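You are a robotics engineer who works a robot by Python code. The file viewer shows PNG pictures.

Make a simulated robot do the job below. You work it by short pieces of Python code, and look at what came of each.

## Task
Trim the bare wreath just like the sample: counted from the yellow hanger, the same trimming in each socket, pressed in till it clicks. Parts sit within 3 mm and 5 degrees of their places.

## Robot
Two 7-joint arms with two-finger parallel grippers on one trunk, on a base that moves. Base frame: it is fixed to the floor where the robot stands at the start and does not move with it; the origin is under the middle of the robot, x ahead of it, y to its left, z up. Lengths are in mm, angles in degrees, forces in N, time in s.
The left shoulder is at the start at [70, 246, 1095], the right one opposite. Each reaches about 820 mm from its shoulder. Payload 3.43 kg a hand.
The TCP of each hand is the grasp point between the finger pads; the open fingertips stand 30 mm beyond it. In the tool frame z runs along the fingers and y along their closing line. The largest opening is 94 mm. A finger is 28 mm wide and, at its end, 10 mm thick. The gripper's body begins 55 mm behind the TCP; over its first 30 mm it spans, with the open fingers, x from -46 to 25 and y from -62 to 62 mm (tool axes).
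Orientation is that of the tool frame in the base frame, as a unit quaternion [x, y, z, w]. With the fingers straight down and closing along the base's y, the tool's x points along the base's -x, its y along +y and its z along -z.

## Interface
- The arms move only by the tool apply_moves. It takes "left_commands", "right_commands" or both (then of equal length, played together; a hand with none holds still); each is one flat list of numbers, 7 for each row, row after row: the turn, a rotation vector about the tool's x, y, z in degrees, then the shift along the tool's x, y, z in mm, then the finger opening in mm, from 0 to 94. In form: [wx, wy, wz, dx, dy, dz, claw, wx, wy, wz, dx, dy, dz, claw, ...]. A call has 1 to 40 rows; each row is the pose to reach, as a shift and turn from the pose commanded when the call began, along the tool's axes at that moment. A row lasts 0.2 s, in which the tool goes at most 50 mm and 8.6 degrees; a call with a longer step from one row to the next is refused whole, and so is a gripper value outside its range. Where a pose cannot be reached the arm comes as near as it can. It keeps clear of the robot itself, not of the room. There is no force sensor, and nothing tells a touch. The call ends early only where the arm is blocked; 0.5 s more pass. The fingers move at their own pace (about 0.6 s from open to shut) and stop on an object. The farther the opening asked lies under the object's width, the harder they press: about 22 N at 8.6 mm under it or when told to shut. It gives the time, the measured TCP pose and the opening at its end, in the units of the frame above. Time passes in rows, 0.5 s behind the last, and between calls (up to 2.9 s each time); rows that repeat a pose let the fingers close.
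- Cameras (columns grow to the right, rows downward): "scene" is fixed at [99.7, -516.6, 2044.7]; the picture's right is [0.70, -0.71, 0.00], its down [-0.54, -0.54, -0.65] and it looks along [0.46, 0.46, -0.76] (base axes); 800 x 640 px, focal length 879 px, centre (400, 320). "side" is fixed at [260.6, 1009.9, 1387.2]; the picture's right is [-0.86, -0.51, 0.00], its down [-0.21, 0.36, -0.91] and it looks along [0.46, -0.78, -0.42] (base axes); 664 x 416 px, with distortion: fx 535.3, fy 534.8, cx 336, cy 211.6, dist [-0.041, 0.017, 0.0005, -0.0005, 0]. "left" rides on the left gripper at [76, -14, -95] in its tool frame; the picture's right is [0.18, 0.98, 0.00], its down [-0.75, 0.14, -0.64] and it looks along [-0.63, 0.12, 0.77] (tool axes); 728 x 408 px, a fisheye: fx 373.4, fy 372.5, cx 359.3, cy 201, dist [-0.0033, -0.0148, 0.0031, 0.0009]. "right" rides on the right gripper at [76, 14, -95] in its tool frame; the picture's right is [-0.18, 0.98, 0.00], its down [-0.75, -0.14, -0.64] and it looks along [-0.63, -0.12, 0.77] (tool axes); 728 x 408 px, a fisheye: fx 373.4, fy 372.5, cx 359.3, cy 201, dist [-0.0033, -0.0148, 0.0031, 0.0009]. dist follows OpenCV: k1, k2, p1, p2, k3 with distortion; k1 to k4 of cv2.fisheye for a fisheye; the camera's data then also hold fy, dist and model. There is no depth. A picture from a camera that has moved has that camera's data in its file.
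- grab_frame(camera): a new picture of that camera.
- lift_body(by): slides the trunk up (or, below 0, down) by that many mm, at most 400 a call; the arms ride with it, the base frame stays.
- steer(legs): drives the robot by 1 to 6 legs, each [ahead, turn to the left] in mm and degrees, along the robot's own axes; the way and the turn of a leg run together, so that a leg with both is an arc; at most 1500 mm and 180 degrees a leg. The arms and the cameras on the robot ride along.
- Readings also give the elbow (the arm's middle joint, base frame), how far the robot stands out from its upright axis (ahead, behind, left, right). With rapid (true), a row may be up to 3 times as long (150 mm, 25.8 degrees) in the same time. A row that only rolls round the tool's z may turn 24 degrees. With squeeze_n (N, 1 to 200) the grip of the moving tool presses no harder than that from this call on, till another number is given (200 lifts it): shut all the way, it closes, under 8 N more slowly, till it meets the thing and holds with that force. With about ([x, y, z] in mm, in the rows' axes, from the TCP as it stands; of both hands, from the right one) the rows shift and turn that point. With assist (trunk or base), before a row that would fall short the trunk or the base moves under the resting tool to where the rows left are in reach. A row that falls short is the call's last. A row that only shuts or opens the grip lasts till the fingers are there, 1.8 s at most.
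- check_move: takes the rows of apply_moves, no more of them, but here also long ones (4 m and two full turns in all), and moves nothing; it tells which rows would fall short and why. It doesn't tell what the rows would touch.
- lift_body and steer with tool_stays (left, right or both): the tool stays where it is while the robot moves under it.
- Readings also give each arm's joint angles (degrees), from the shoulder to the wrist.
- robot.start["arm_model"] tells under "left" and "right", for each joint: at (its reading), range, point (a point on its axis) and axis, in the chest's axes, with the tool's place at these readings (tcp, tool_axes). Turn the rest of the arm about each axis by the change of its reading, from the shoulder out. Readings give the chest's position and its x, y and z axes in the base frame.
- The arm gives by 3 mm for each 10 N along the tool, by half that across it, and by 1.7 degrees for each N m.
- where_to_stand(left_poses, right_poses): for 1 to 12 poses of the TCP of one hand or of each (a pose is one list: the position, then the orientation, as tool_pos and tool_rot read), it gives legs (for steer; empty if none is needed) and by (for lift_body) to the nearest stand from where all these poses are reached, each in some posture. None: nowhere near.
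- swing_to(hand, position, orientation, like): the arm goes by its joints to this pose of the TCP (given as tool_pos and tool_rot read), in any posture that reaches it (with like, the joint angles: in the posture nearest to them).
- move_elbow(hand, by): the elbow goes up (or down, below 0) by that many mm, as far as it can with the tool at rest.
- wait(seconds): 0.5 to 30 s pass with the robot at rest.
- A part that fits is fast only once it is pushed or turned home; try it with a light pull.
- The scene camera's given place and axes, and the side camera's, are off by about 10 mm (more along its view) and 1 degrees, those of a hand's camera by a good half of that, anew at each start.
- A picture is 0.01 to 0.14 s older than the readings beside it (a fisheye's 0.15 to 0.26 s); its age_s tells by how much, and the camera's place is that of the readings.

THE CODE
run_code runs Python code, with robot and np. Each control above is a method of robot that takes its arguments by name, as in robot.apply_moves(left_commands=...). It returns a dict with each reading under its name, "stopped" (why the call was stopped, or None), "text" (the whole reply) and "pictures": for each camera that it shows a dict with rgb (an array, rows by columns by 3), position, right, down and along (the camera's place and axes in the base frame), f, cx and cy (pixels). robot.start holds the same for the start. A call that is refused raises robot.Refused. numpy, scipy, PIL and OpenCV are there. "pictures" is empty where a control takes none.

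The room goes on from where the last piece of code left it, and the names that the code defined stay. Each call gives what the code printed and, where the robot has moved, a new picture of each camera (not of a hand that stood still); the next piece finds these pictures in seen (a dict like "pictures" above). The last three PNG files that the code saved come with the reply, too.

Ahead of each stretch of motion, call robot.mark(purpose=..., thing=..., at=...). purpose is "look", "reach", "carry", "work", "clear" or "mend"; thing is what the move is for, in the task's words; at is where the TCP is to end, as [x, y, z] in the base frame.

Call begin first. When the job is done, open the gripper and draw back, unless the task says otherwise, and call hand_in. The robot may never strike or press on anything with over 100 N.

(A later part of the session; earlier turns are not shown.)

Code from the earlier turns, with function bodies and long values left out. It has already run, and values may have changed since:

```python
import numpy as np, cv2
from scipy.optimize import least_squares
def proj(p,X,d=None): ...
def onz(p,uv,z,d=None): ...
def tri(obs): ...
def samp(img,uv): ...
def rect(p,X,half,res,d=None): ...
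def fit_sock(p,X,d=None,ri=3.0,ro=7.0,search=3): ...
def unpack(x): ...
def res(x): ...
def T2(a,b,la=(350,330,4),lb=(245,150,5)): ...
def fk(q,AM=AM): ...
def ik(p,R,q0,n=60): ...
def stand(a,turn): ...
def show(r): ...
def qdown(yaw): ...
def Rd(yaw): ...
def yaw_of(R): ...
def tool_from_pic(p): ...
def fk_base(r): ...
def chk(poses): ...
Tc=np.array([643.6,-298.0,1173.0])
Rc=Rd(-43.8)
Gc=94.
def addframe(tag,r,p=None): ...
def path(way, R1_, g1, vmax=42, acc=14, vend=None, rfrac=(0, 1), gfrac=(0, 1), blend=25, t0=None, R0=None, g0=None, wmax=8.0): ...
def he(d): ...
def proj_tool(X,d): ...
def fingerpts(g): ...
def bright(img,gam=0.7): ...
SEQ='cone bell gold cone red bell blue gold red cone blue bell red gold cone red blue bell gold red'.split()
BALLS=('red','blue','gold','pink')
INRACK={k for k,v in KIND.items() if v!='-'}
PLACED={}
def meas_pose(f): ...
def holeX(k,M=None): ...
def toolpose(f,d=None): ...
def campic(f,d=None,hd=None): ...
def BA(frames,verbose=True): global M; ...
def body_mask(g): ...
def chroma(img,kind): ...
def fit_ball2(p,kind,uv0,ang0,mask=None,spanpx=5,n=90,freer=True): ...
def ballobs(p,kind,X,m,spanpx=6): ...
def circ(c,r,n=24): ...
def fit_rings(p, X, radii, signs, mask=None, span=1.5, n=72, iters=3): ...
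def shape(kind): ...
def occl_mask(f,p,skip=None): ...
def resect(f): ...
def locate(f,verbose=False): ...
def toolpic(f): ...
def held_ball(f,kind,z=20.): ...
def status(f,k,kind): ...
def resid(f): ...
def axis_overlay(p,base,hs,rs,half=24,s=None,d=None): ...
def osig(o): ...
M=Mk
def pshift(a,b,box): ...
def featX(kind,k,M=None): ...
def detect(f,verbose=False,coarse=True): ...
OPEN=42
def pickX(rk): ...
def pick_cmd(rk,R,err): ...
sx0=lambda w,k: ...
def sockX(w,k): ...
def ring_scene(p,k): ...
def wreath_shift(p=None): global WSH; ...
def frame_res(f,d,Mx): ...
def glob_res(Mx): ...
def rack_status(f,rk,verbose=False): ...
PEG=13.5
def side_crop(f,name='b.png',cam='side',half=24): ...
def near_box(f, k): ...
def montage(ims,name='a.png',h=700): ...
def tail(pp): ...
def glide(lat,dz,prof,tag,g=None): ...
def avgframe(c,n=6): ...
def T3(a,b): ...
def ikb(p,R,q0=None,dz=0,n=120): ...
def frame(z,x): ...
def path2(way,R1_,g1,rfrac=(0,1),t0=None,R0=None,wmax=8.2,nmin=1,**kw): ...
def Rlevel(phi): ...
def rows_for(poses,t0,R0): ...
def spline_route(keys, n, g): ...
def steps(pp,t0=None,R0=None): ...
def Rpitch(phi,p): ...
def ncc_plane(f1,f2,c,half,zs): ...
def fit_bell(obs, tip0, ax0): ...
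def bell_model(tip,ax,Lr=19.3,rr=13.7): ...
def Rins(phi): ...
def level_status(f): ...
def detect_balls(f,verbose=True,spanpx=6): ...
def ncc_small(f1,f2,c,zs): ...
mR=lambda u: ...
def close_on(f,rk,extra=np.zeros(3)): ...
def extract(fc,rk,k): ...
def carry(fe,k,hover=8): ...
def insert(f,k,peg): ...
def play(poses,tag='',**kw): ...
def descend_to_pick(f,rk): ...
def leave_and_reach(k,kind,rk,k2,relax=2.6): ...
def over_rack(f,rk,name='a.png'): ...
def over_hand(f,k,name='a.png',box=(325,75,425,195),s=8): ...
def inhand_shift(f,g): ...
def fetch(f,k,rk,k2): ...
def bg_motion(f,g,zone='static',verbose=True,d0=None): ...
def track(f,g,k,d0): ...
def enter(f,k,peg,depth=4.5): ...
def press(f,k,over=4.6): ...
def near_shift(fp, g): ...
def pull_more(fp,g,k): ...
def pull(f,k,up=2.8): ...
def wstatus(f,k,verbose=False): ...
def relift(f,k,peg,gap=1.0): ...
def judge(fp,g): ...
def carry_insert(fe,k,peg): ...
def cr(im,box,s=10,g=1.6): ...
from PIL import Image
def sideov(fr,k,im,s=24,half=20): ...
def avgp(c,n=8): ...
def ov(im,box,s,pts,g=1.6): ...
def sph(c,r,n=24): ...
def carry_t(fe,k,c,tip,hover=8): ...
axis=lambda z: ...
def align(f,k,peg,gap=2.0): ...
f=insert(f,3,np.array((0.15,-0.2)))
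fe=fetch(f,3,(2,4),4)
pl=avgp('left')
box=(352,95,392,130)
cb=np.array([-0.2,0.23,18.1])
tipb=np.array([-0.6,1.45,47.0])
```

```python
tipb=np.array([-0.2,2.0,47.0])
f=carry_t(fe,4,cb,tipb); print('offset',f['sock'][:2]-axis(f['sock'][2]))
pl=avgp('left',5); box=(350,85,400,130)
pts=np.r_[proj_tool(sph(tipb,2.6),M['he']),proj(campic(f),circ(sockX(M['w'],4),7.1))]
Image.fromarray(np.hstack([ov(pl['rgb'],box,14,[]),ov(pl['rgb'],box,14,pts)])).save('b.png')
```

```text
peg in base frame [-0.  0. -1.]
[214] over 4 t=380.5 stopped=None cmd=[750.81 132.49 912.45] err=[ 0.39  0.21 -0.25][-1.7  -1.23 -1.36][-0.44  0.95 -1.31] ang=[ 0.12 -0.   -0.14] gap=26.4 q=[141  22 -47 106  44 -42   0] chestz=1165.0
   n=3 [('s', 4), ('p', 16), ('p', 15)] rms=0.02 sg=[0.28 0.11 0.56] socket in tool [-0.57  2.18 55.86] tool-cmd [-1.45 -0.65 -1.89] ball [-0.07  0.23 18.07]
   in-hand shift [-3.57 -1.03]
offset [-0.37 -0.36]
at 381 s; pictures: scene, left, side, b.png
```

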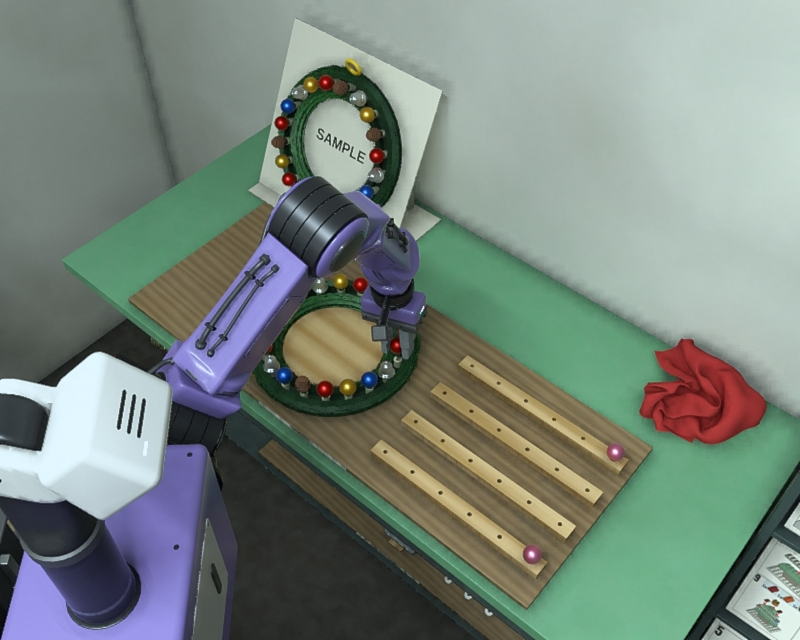

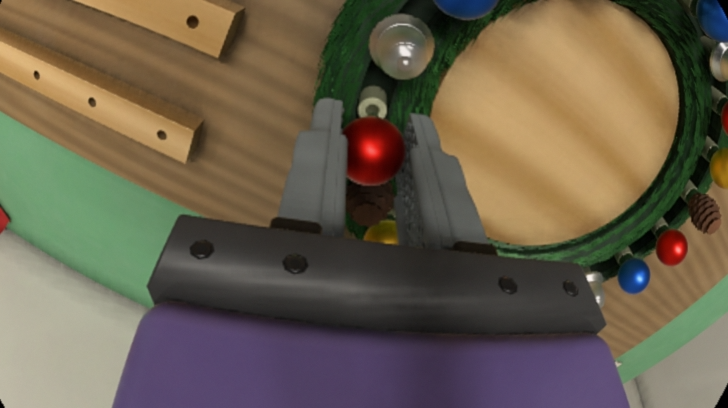

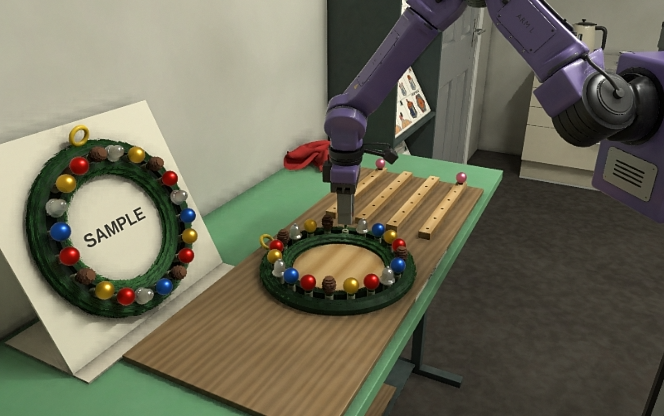

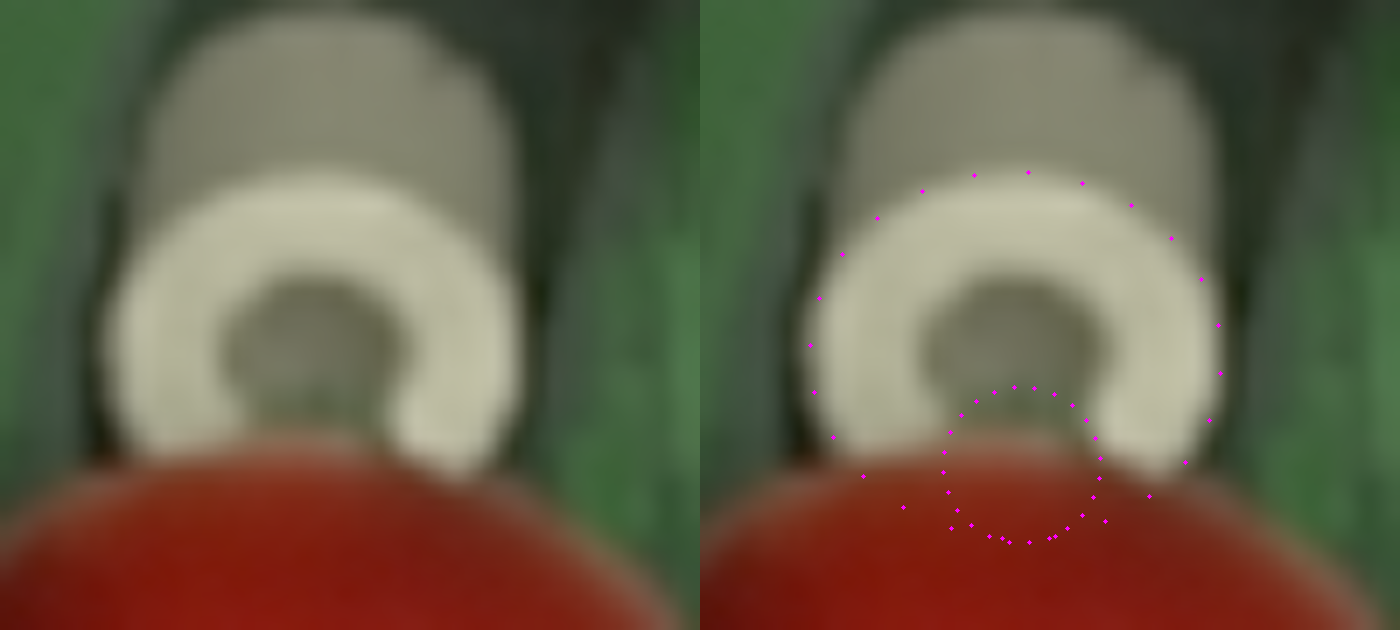

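```python
tipb=np.array([-0.15,1.9,47.0]); zb=f['held'][1][2]
f=enter(f,4,axis(zb+PEG-4.5))
if abs(f['lag'])<2 and np.abs(f['slip']).max()<1.5:
    f['held']=('red',np.r_[axis(f['sock'][2]),zb]); f=press(f,4); fp=f
    if f['gap']<1.2: f=pull(f,4)
montage([over_hand(f,4,None)],h=700)
```

```text
[215] enter 4 t=382.1 stopped=None cmd=[751.22 132.42 901.15] err=[-0.62 -0.62 -0.65][-0.69 -0.94 -0.75][-0.32  0.58 -0.36] ang=[ 0.14 -0.11 -0.02] gap=26.4 q=[140  23 -46 105  44 -41   0] chestz=1165.0
   moved [  0.52  -0.43 -11.28] (table z -11.06) socket in tool [-0.27  2.04 44.68] tool-cmd [-1.34 -1.01 -1.76] ball [-0.1   0.23 18.07]
   lag -0.49 in-hand shift [0.12 0.22]
[216] press 4 t=383.3 stopped=None cmd=[751.22 132.6  886.38] err=[-0.42  0.    3.92][ 0.36 -0.47  3.59][-0.31 -0.41  3.31] ang=[ 0.01 -0.02 -0.14] gap=26.4 q=[139  24 -45 104  43 -40  -1] chestz=1164.2
   moved [ 0.4   0.74 -9.19] (table z -9.75) socket in tool [ 0.41  1.04 35.26] tool-cmd [-0.95 -0.45  3.54] ball [-0.19  0.09 18.07]
   collar gap -0.91 give 3.64 in-hand shift [-0.03  0.18]
[217] pull 4 t=384.4 stopped=None cmd=[751.22 132.6  892.82] err=[ 0.98  0.2  -1.22][-0.46 -1.2  -1.78][-0.28  0.13 -1.75] ang=[-0.09 -0.16 -0.02] gap=26.4 q=[139  24 -46 105  43 -40  -1] chestz=1164.2
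   hand rose 0.54 against the table [0.4  0.02], 0.01 against the wreath (near patch [ 0.15 -0.33]); in-hand shift [ 0.05 -0.03]; holds=True
[218] pull more 4 t=385.1 stopped=None cmd=[751.22 132.6  893.92] err=[ 0.18  0.7  -0.92][-0.98 -1.16 -3.04][-0.86 -0.33 -1.89] ang=[-0.08 -0.16 -0.14] gap=26.4 q=[140  24 -46 105  43 -40  -1] chestz=1164.2
   hand rose 1.56 against the table [-0.37 -0.06], -0.08 against the wreath (near patch [ 0.34 -0.22]); in-hand shift [-0.09 -0.07]; holds=True
at 385 s; pictures: scene, left, side, a.png
```

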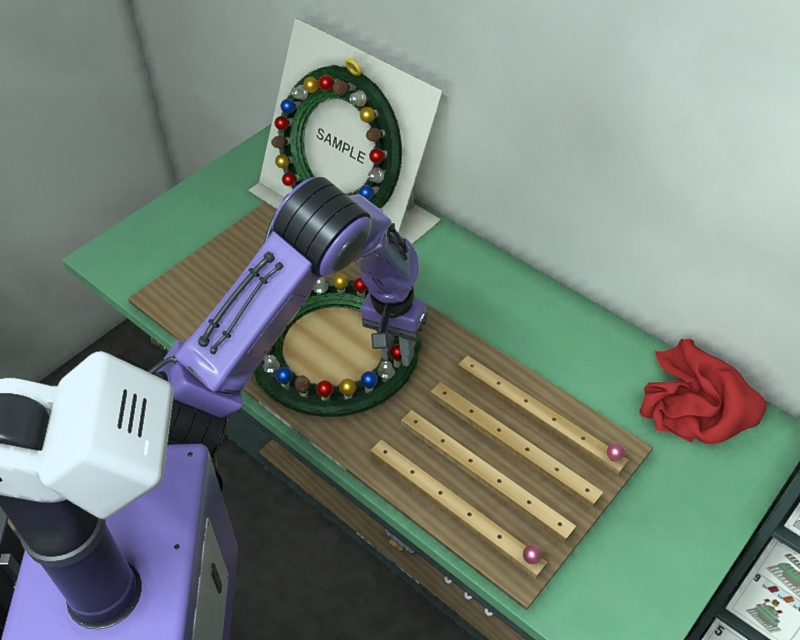

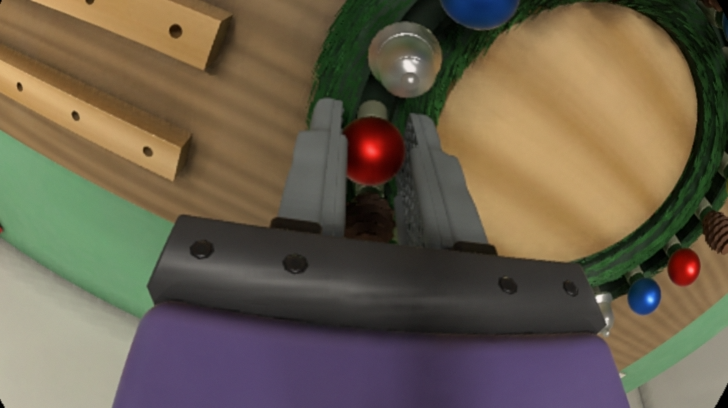

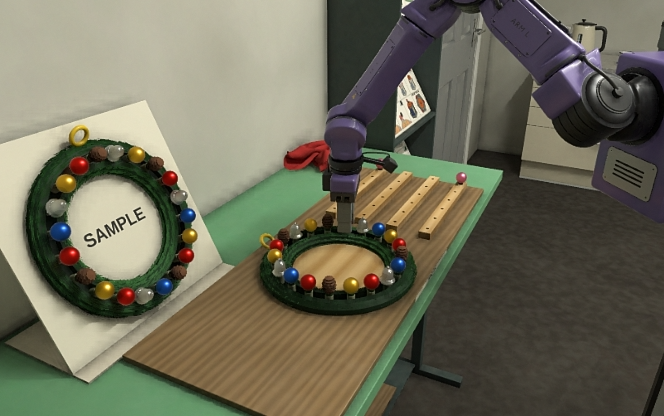

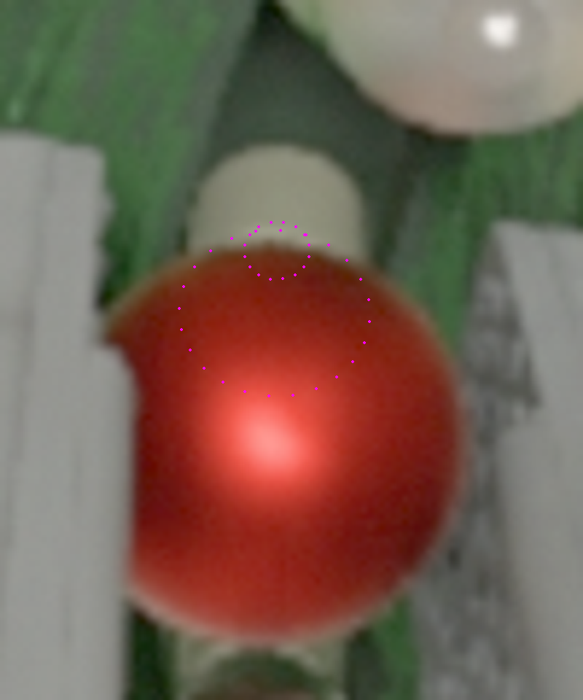

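```python
assert f['ok'] and f['rise']>0.5
goal=np.array([530.,350.,1010.]); Rg=Rd(15)
tx=robot.check_move(left_commands=rows_for([(np.r_[Tc[:2],960],Rc,OPEN),(goal,Rg,OPEN)],Tc,Rc))['text']; print(tx[:200])
assert 'every row is in reach' in tx
robot.mark(purpose='clear',thing='red ball in socket 4',at=list(goal))
T=Tc-[0,0,f['rise']+1.3]
play([(T,Rc,Gc),(T,Rc,OPEN)],'open'); PLACED[4]='red'
f=play(path([np.r_[Tc[:2],965],goal],Rg,OPEN,rfrac=(0.25,0.9),blend=20),'drawn back')
print(PLACED=={k:SEQ[k] for k in range(20)},INRACK)
```

```text
every row is in reach
[219] open t=385.8 stopped=None cmd=[751.22 132.6  891.06] err=[0.18 0.7  2.14][-0.94 -1.08 -0.06][-0.57  0.36  1.25] ang=[-0.2  -0.18 -0.14] gap=42.7 q=[140  24 -46 105  43 -40  -1] chestz=1164.3
[220] drawn back t=388.8 stopped=None cmd=[ 530.  350. 1010.] err=[ 1.   0.2 -0.4][ 0.21  0.14 -1.31][ 0.2   0.6  -1.08] ang=[-0.24  0.08 -0.05] gap=42.7 q=[155  17 -99 127  53 -55 -54] chestz=1163.9
True {(0, 5), (3, 5)}
at 389 s; pictures: scene, left, side
```

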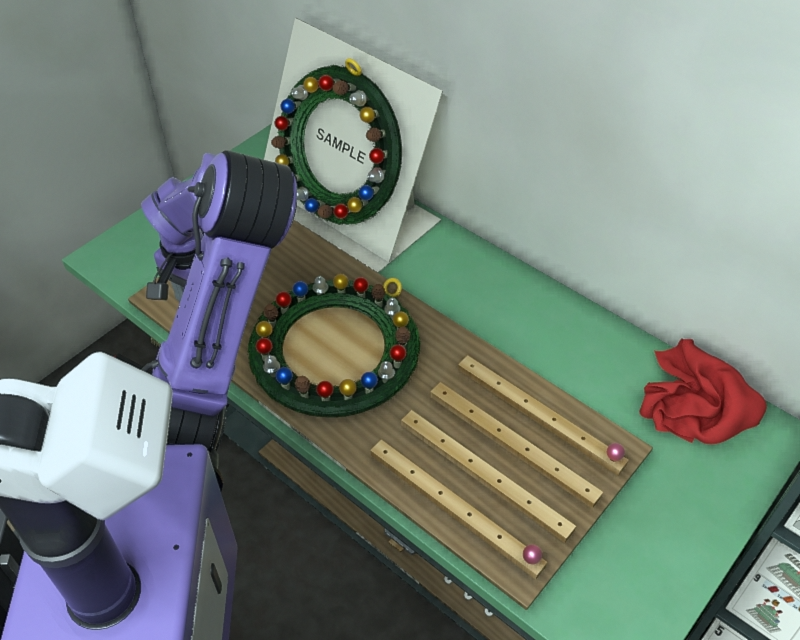

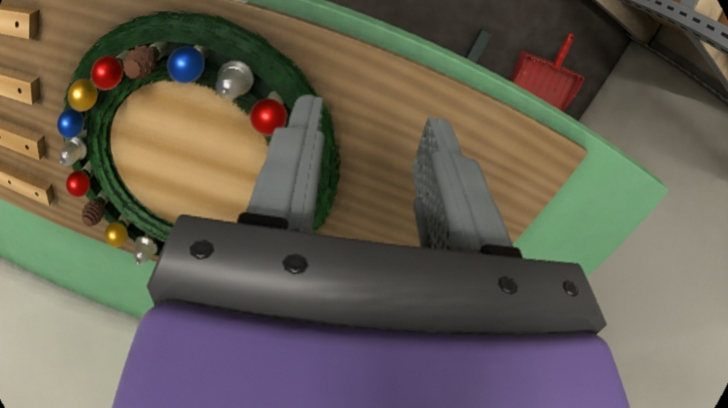

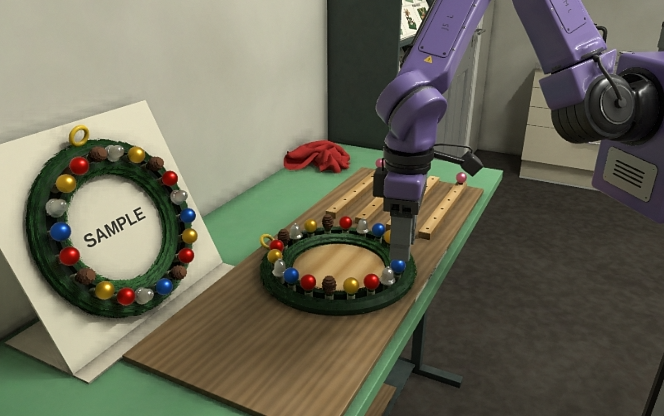

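```python
pc=avgp('scene',10); ps=avgp('side',10)
def lab(p,box,s,cam):
    o=cr(p['rgb'],box,s,1.25).copy()
    for k in range(20):
        q=proj(p,np.array([sockX(M['w'],k)+[0,0,18.1]]),M[cam])[0]; c=tuple(int(v) for v in np.round((q-np.array(box[:2])+0.5)*s-0.5))
        cv2.circle(o,c,2,(255,0,255),-1); cv2.putText(o,str(k),(c[0]+6,c[1]-6),cv2.FONT_HERSHEY_SIMPLEX,0.55,(255,255,255),2)
    return o
a=lab(pc,(240,260,430,425),5,'scene'); b_=cr(ps['rgb'],(20,115,210,325),4,1.25)
H=max(a.shape[0],b_.shape[0]); pad=lambda x:np.pad(x,((0,H-x.shape[0]),(0,0),(0,0)))
Image.fromarray(np.hstack([pad(b_),pad(a)])).save('a.png')
Image.fromarray(lab(ps,(252,205,425,320),8,'side')).save('b.png')
pu=dict(pc); pu['rgb']=pc['rgb'].round().astype(np.uint8); P=[];K=[]
for k in range(20):
    if SEQ[k] not in BALLS: continue
    X=sockX(M['w'],k)+[0,0,18.1]; u0=proj(pu,np.array([X]),M['scene'])[0]
    ch=chroma(pu['rgb'],SEQ[k]); y,x=np.mgrid[int(u0[1])-12:int(u0[1])+14,int(u0[0])-12:int(u0[0])+14]
    from scipy.ndimage import binary_fill_holes
    c=ch[y,x]; r=np.hypot(x-u0[0],y-u0[1]); hi=np.median(c[(r<6.5)&(r>3)]); lo=np.median(c[(r>11)&(r<13)]); m=binary_fill_holes((c>(hi+lo)/2)&(r<12))
    u=np.array([x[m].mean(),y[m].mean()]); d=onz(pu,u,X[2],M['scene'])[0]-X; P.append(d[:2]); K.append(k)
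P=np.array(P); S=np.array([sockX(M['w'],k)[:2] for k in K]); r=S-S.mean(0)
A_=np.concatenate([[[1,0,-q[1]],[0,1,q[0]]] for q in r]); s=np.linalg.lstsq(A_,P.ravel(),rcond=None)[0]
print('common',s[:2],np.degrees(s[2])); print({k:round(float(v),2) for k,v in zip(K,np.linalg.norm((P.ravel()-A_@s).reshape(-1,2),axis=1))})
```

```text
common [ 0.65 -0.89] 0.09500528568025332
{2: 0.26, 4: 0.51, 6: 0.28, 7: 0.36, 8: 0.53, 10: 0.6, 12: 0.97, 13: 2.48, 15: 0.38, 16: 0.69, 18: 0.96, 19: 0.58}
at 389 s; pictures: a.png, b.png
```

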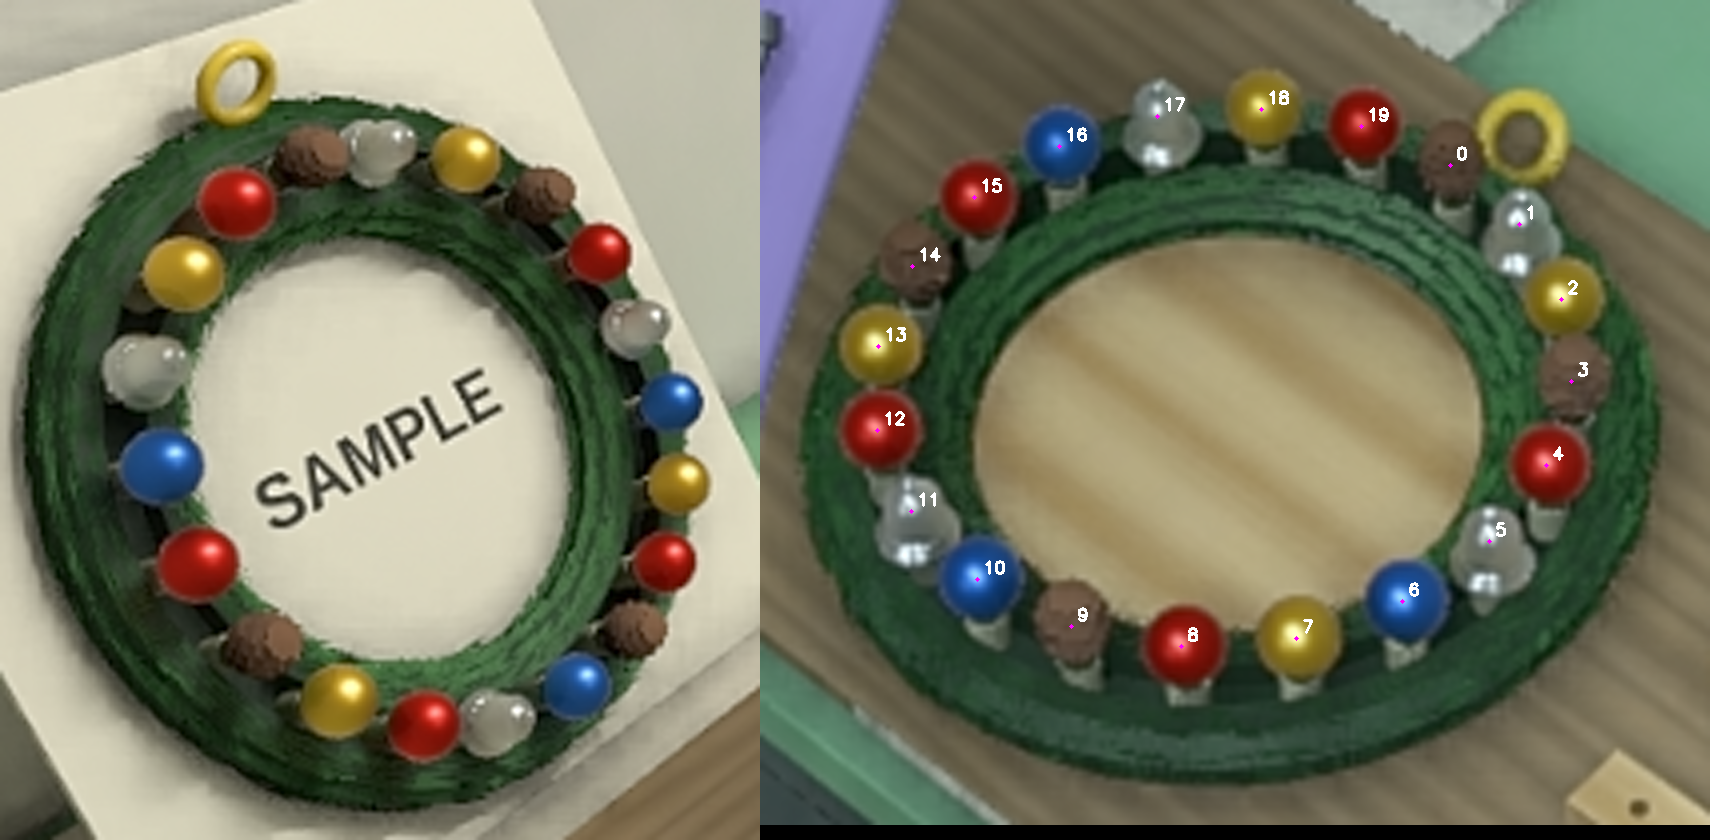

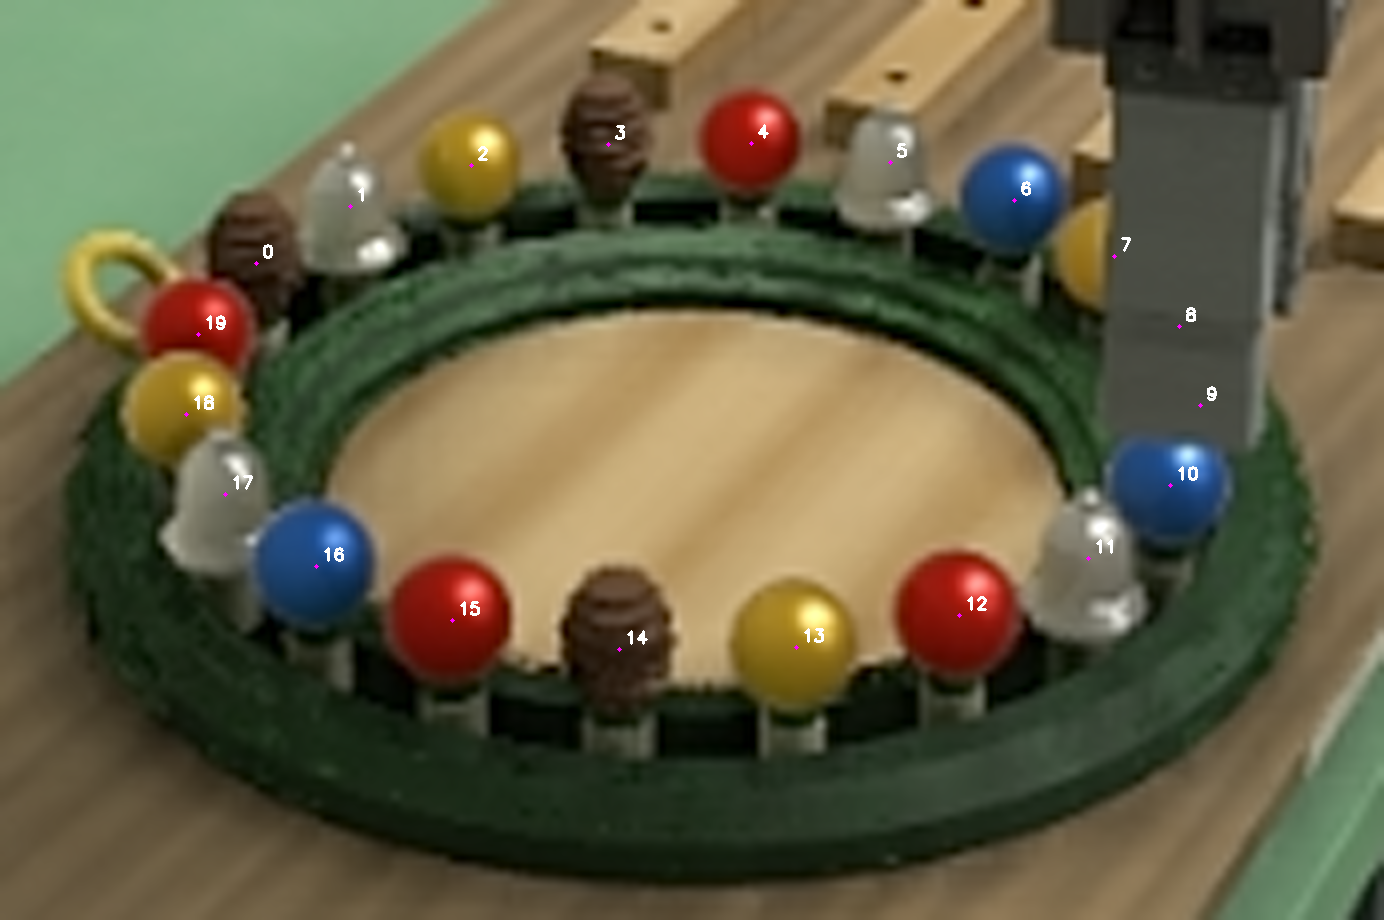

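```python
from scipy.ndimage import map_coordinates as mc
def outline(p,cam,X):
    u0=proj(p,np.array([X]),M[cam])[0]; r0=np.linalg.norm(proj(p,np.array([X+13.7*np.array(p['right'])]),M[cam])[0]-u0)
    im=p['rgb']; th=np.linspace(0,2*np.pi,48,endpoint=False); rs=np.arange(r0-2.5,r0+2.5,0.1); pts=[]
    for t in th:
        xy=u0+rs[:,None]*[np.cos(t),np.sin(t)]
        v=np.stack([mc(im[...,c],[xy[:,1],xy[:,0]],order=3) for c in range(3)],1) if 0 else np.stack([mc(SP[cam][c],[xy[:,1],xy[:,0]],order=3,prefilter=False) for c in range(3)],1)
        g=np.linalg.norm(np.gradient(v,axis=0),axis=1); i=g[3:-3].argmax()+3; pts.append(xy[i])
    pts=np.array(pts); s=least_squares(lambda q:np.linalg.norm(pts-q[:2],axis=1)-q[2],np.r_[u0,r0],loss='cauchy',f_scale=0.25)
    return (s.x[:2]-u0)*13.7/r0
from scipy.ndimage import spline_filter
SP={c:[spline_filter(p['rgb'][...,i],3) for i in range(3)] for c,p in (('scene',pc),('side',ps))}
for cam,p,skip in (('scene',pc,()),('side',ps,(7,8,10))):
    ks=[k for k in range(20) if SEQ[k] in BALLS and k not in skip]; D=np.array([outline(p,cam,sockX(M['w'],k)+[0,0,18.1]) for k in ks])
    print(cam,'common',np.median(D,0),{k:round(float(v),1) for k,v in zip(ks,np.linalg.norm(D-np.median(D,0),axis=1))})
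```

```text
scene common [0.95 0.03] {2: 0.6, 4: 0.7, 6: 0.5, 7: 0.0, 8: 0.4, 10: 0.2, 12: 0.0, 13: 0.3, 15: 1.2, 16: 1.5, 18: 0.4, 19: 0.9}
side common [-0.57 -0.11] {2: 1.9, 4: 0.1, 6: 0.7, 12: 0.2, 13: 0.1, 15: 0.2, 16: 0.5, 18: 0.6, 19: 1.1}
at 389 s; pictures: none, as the robot has not moved
```

Request:
hand_in()

```text
Handed in.
```

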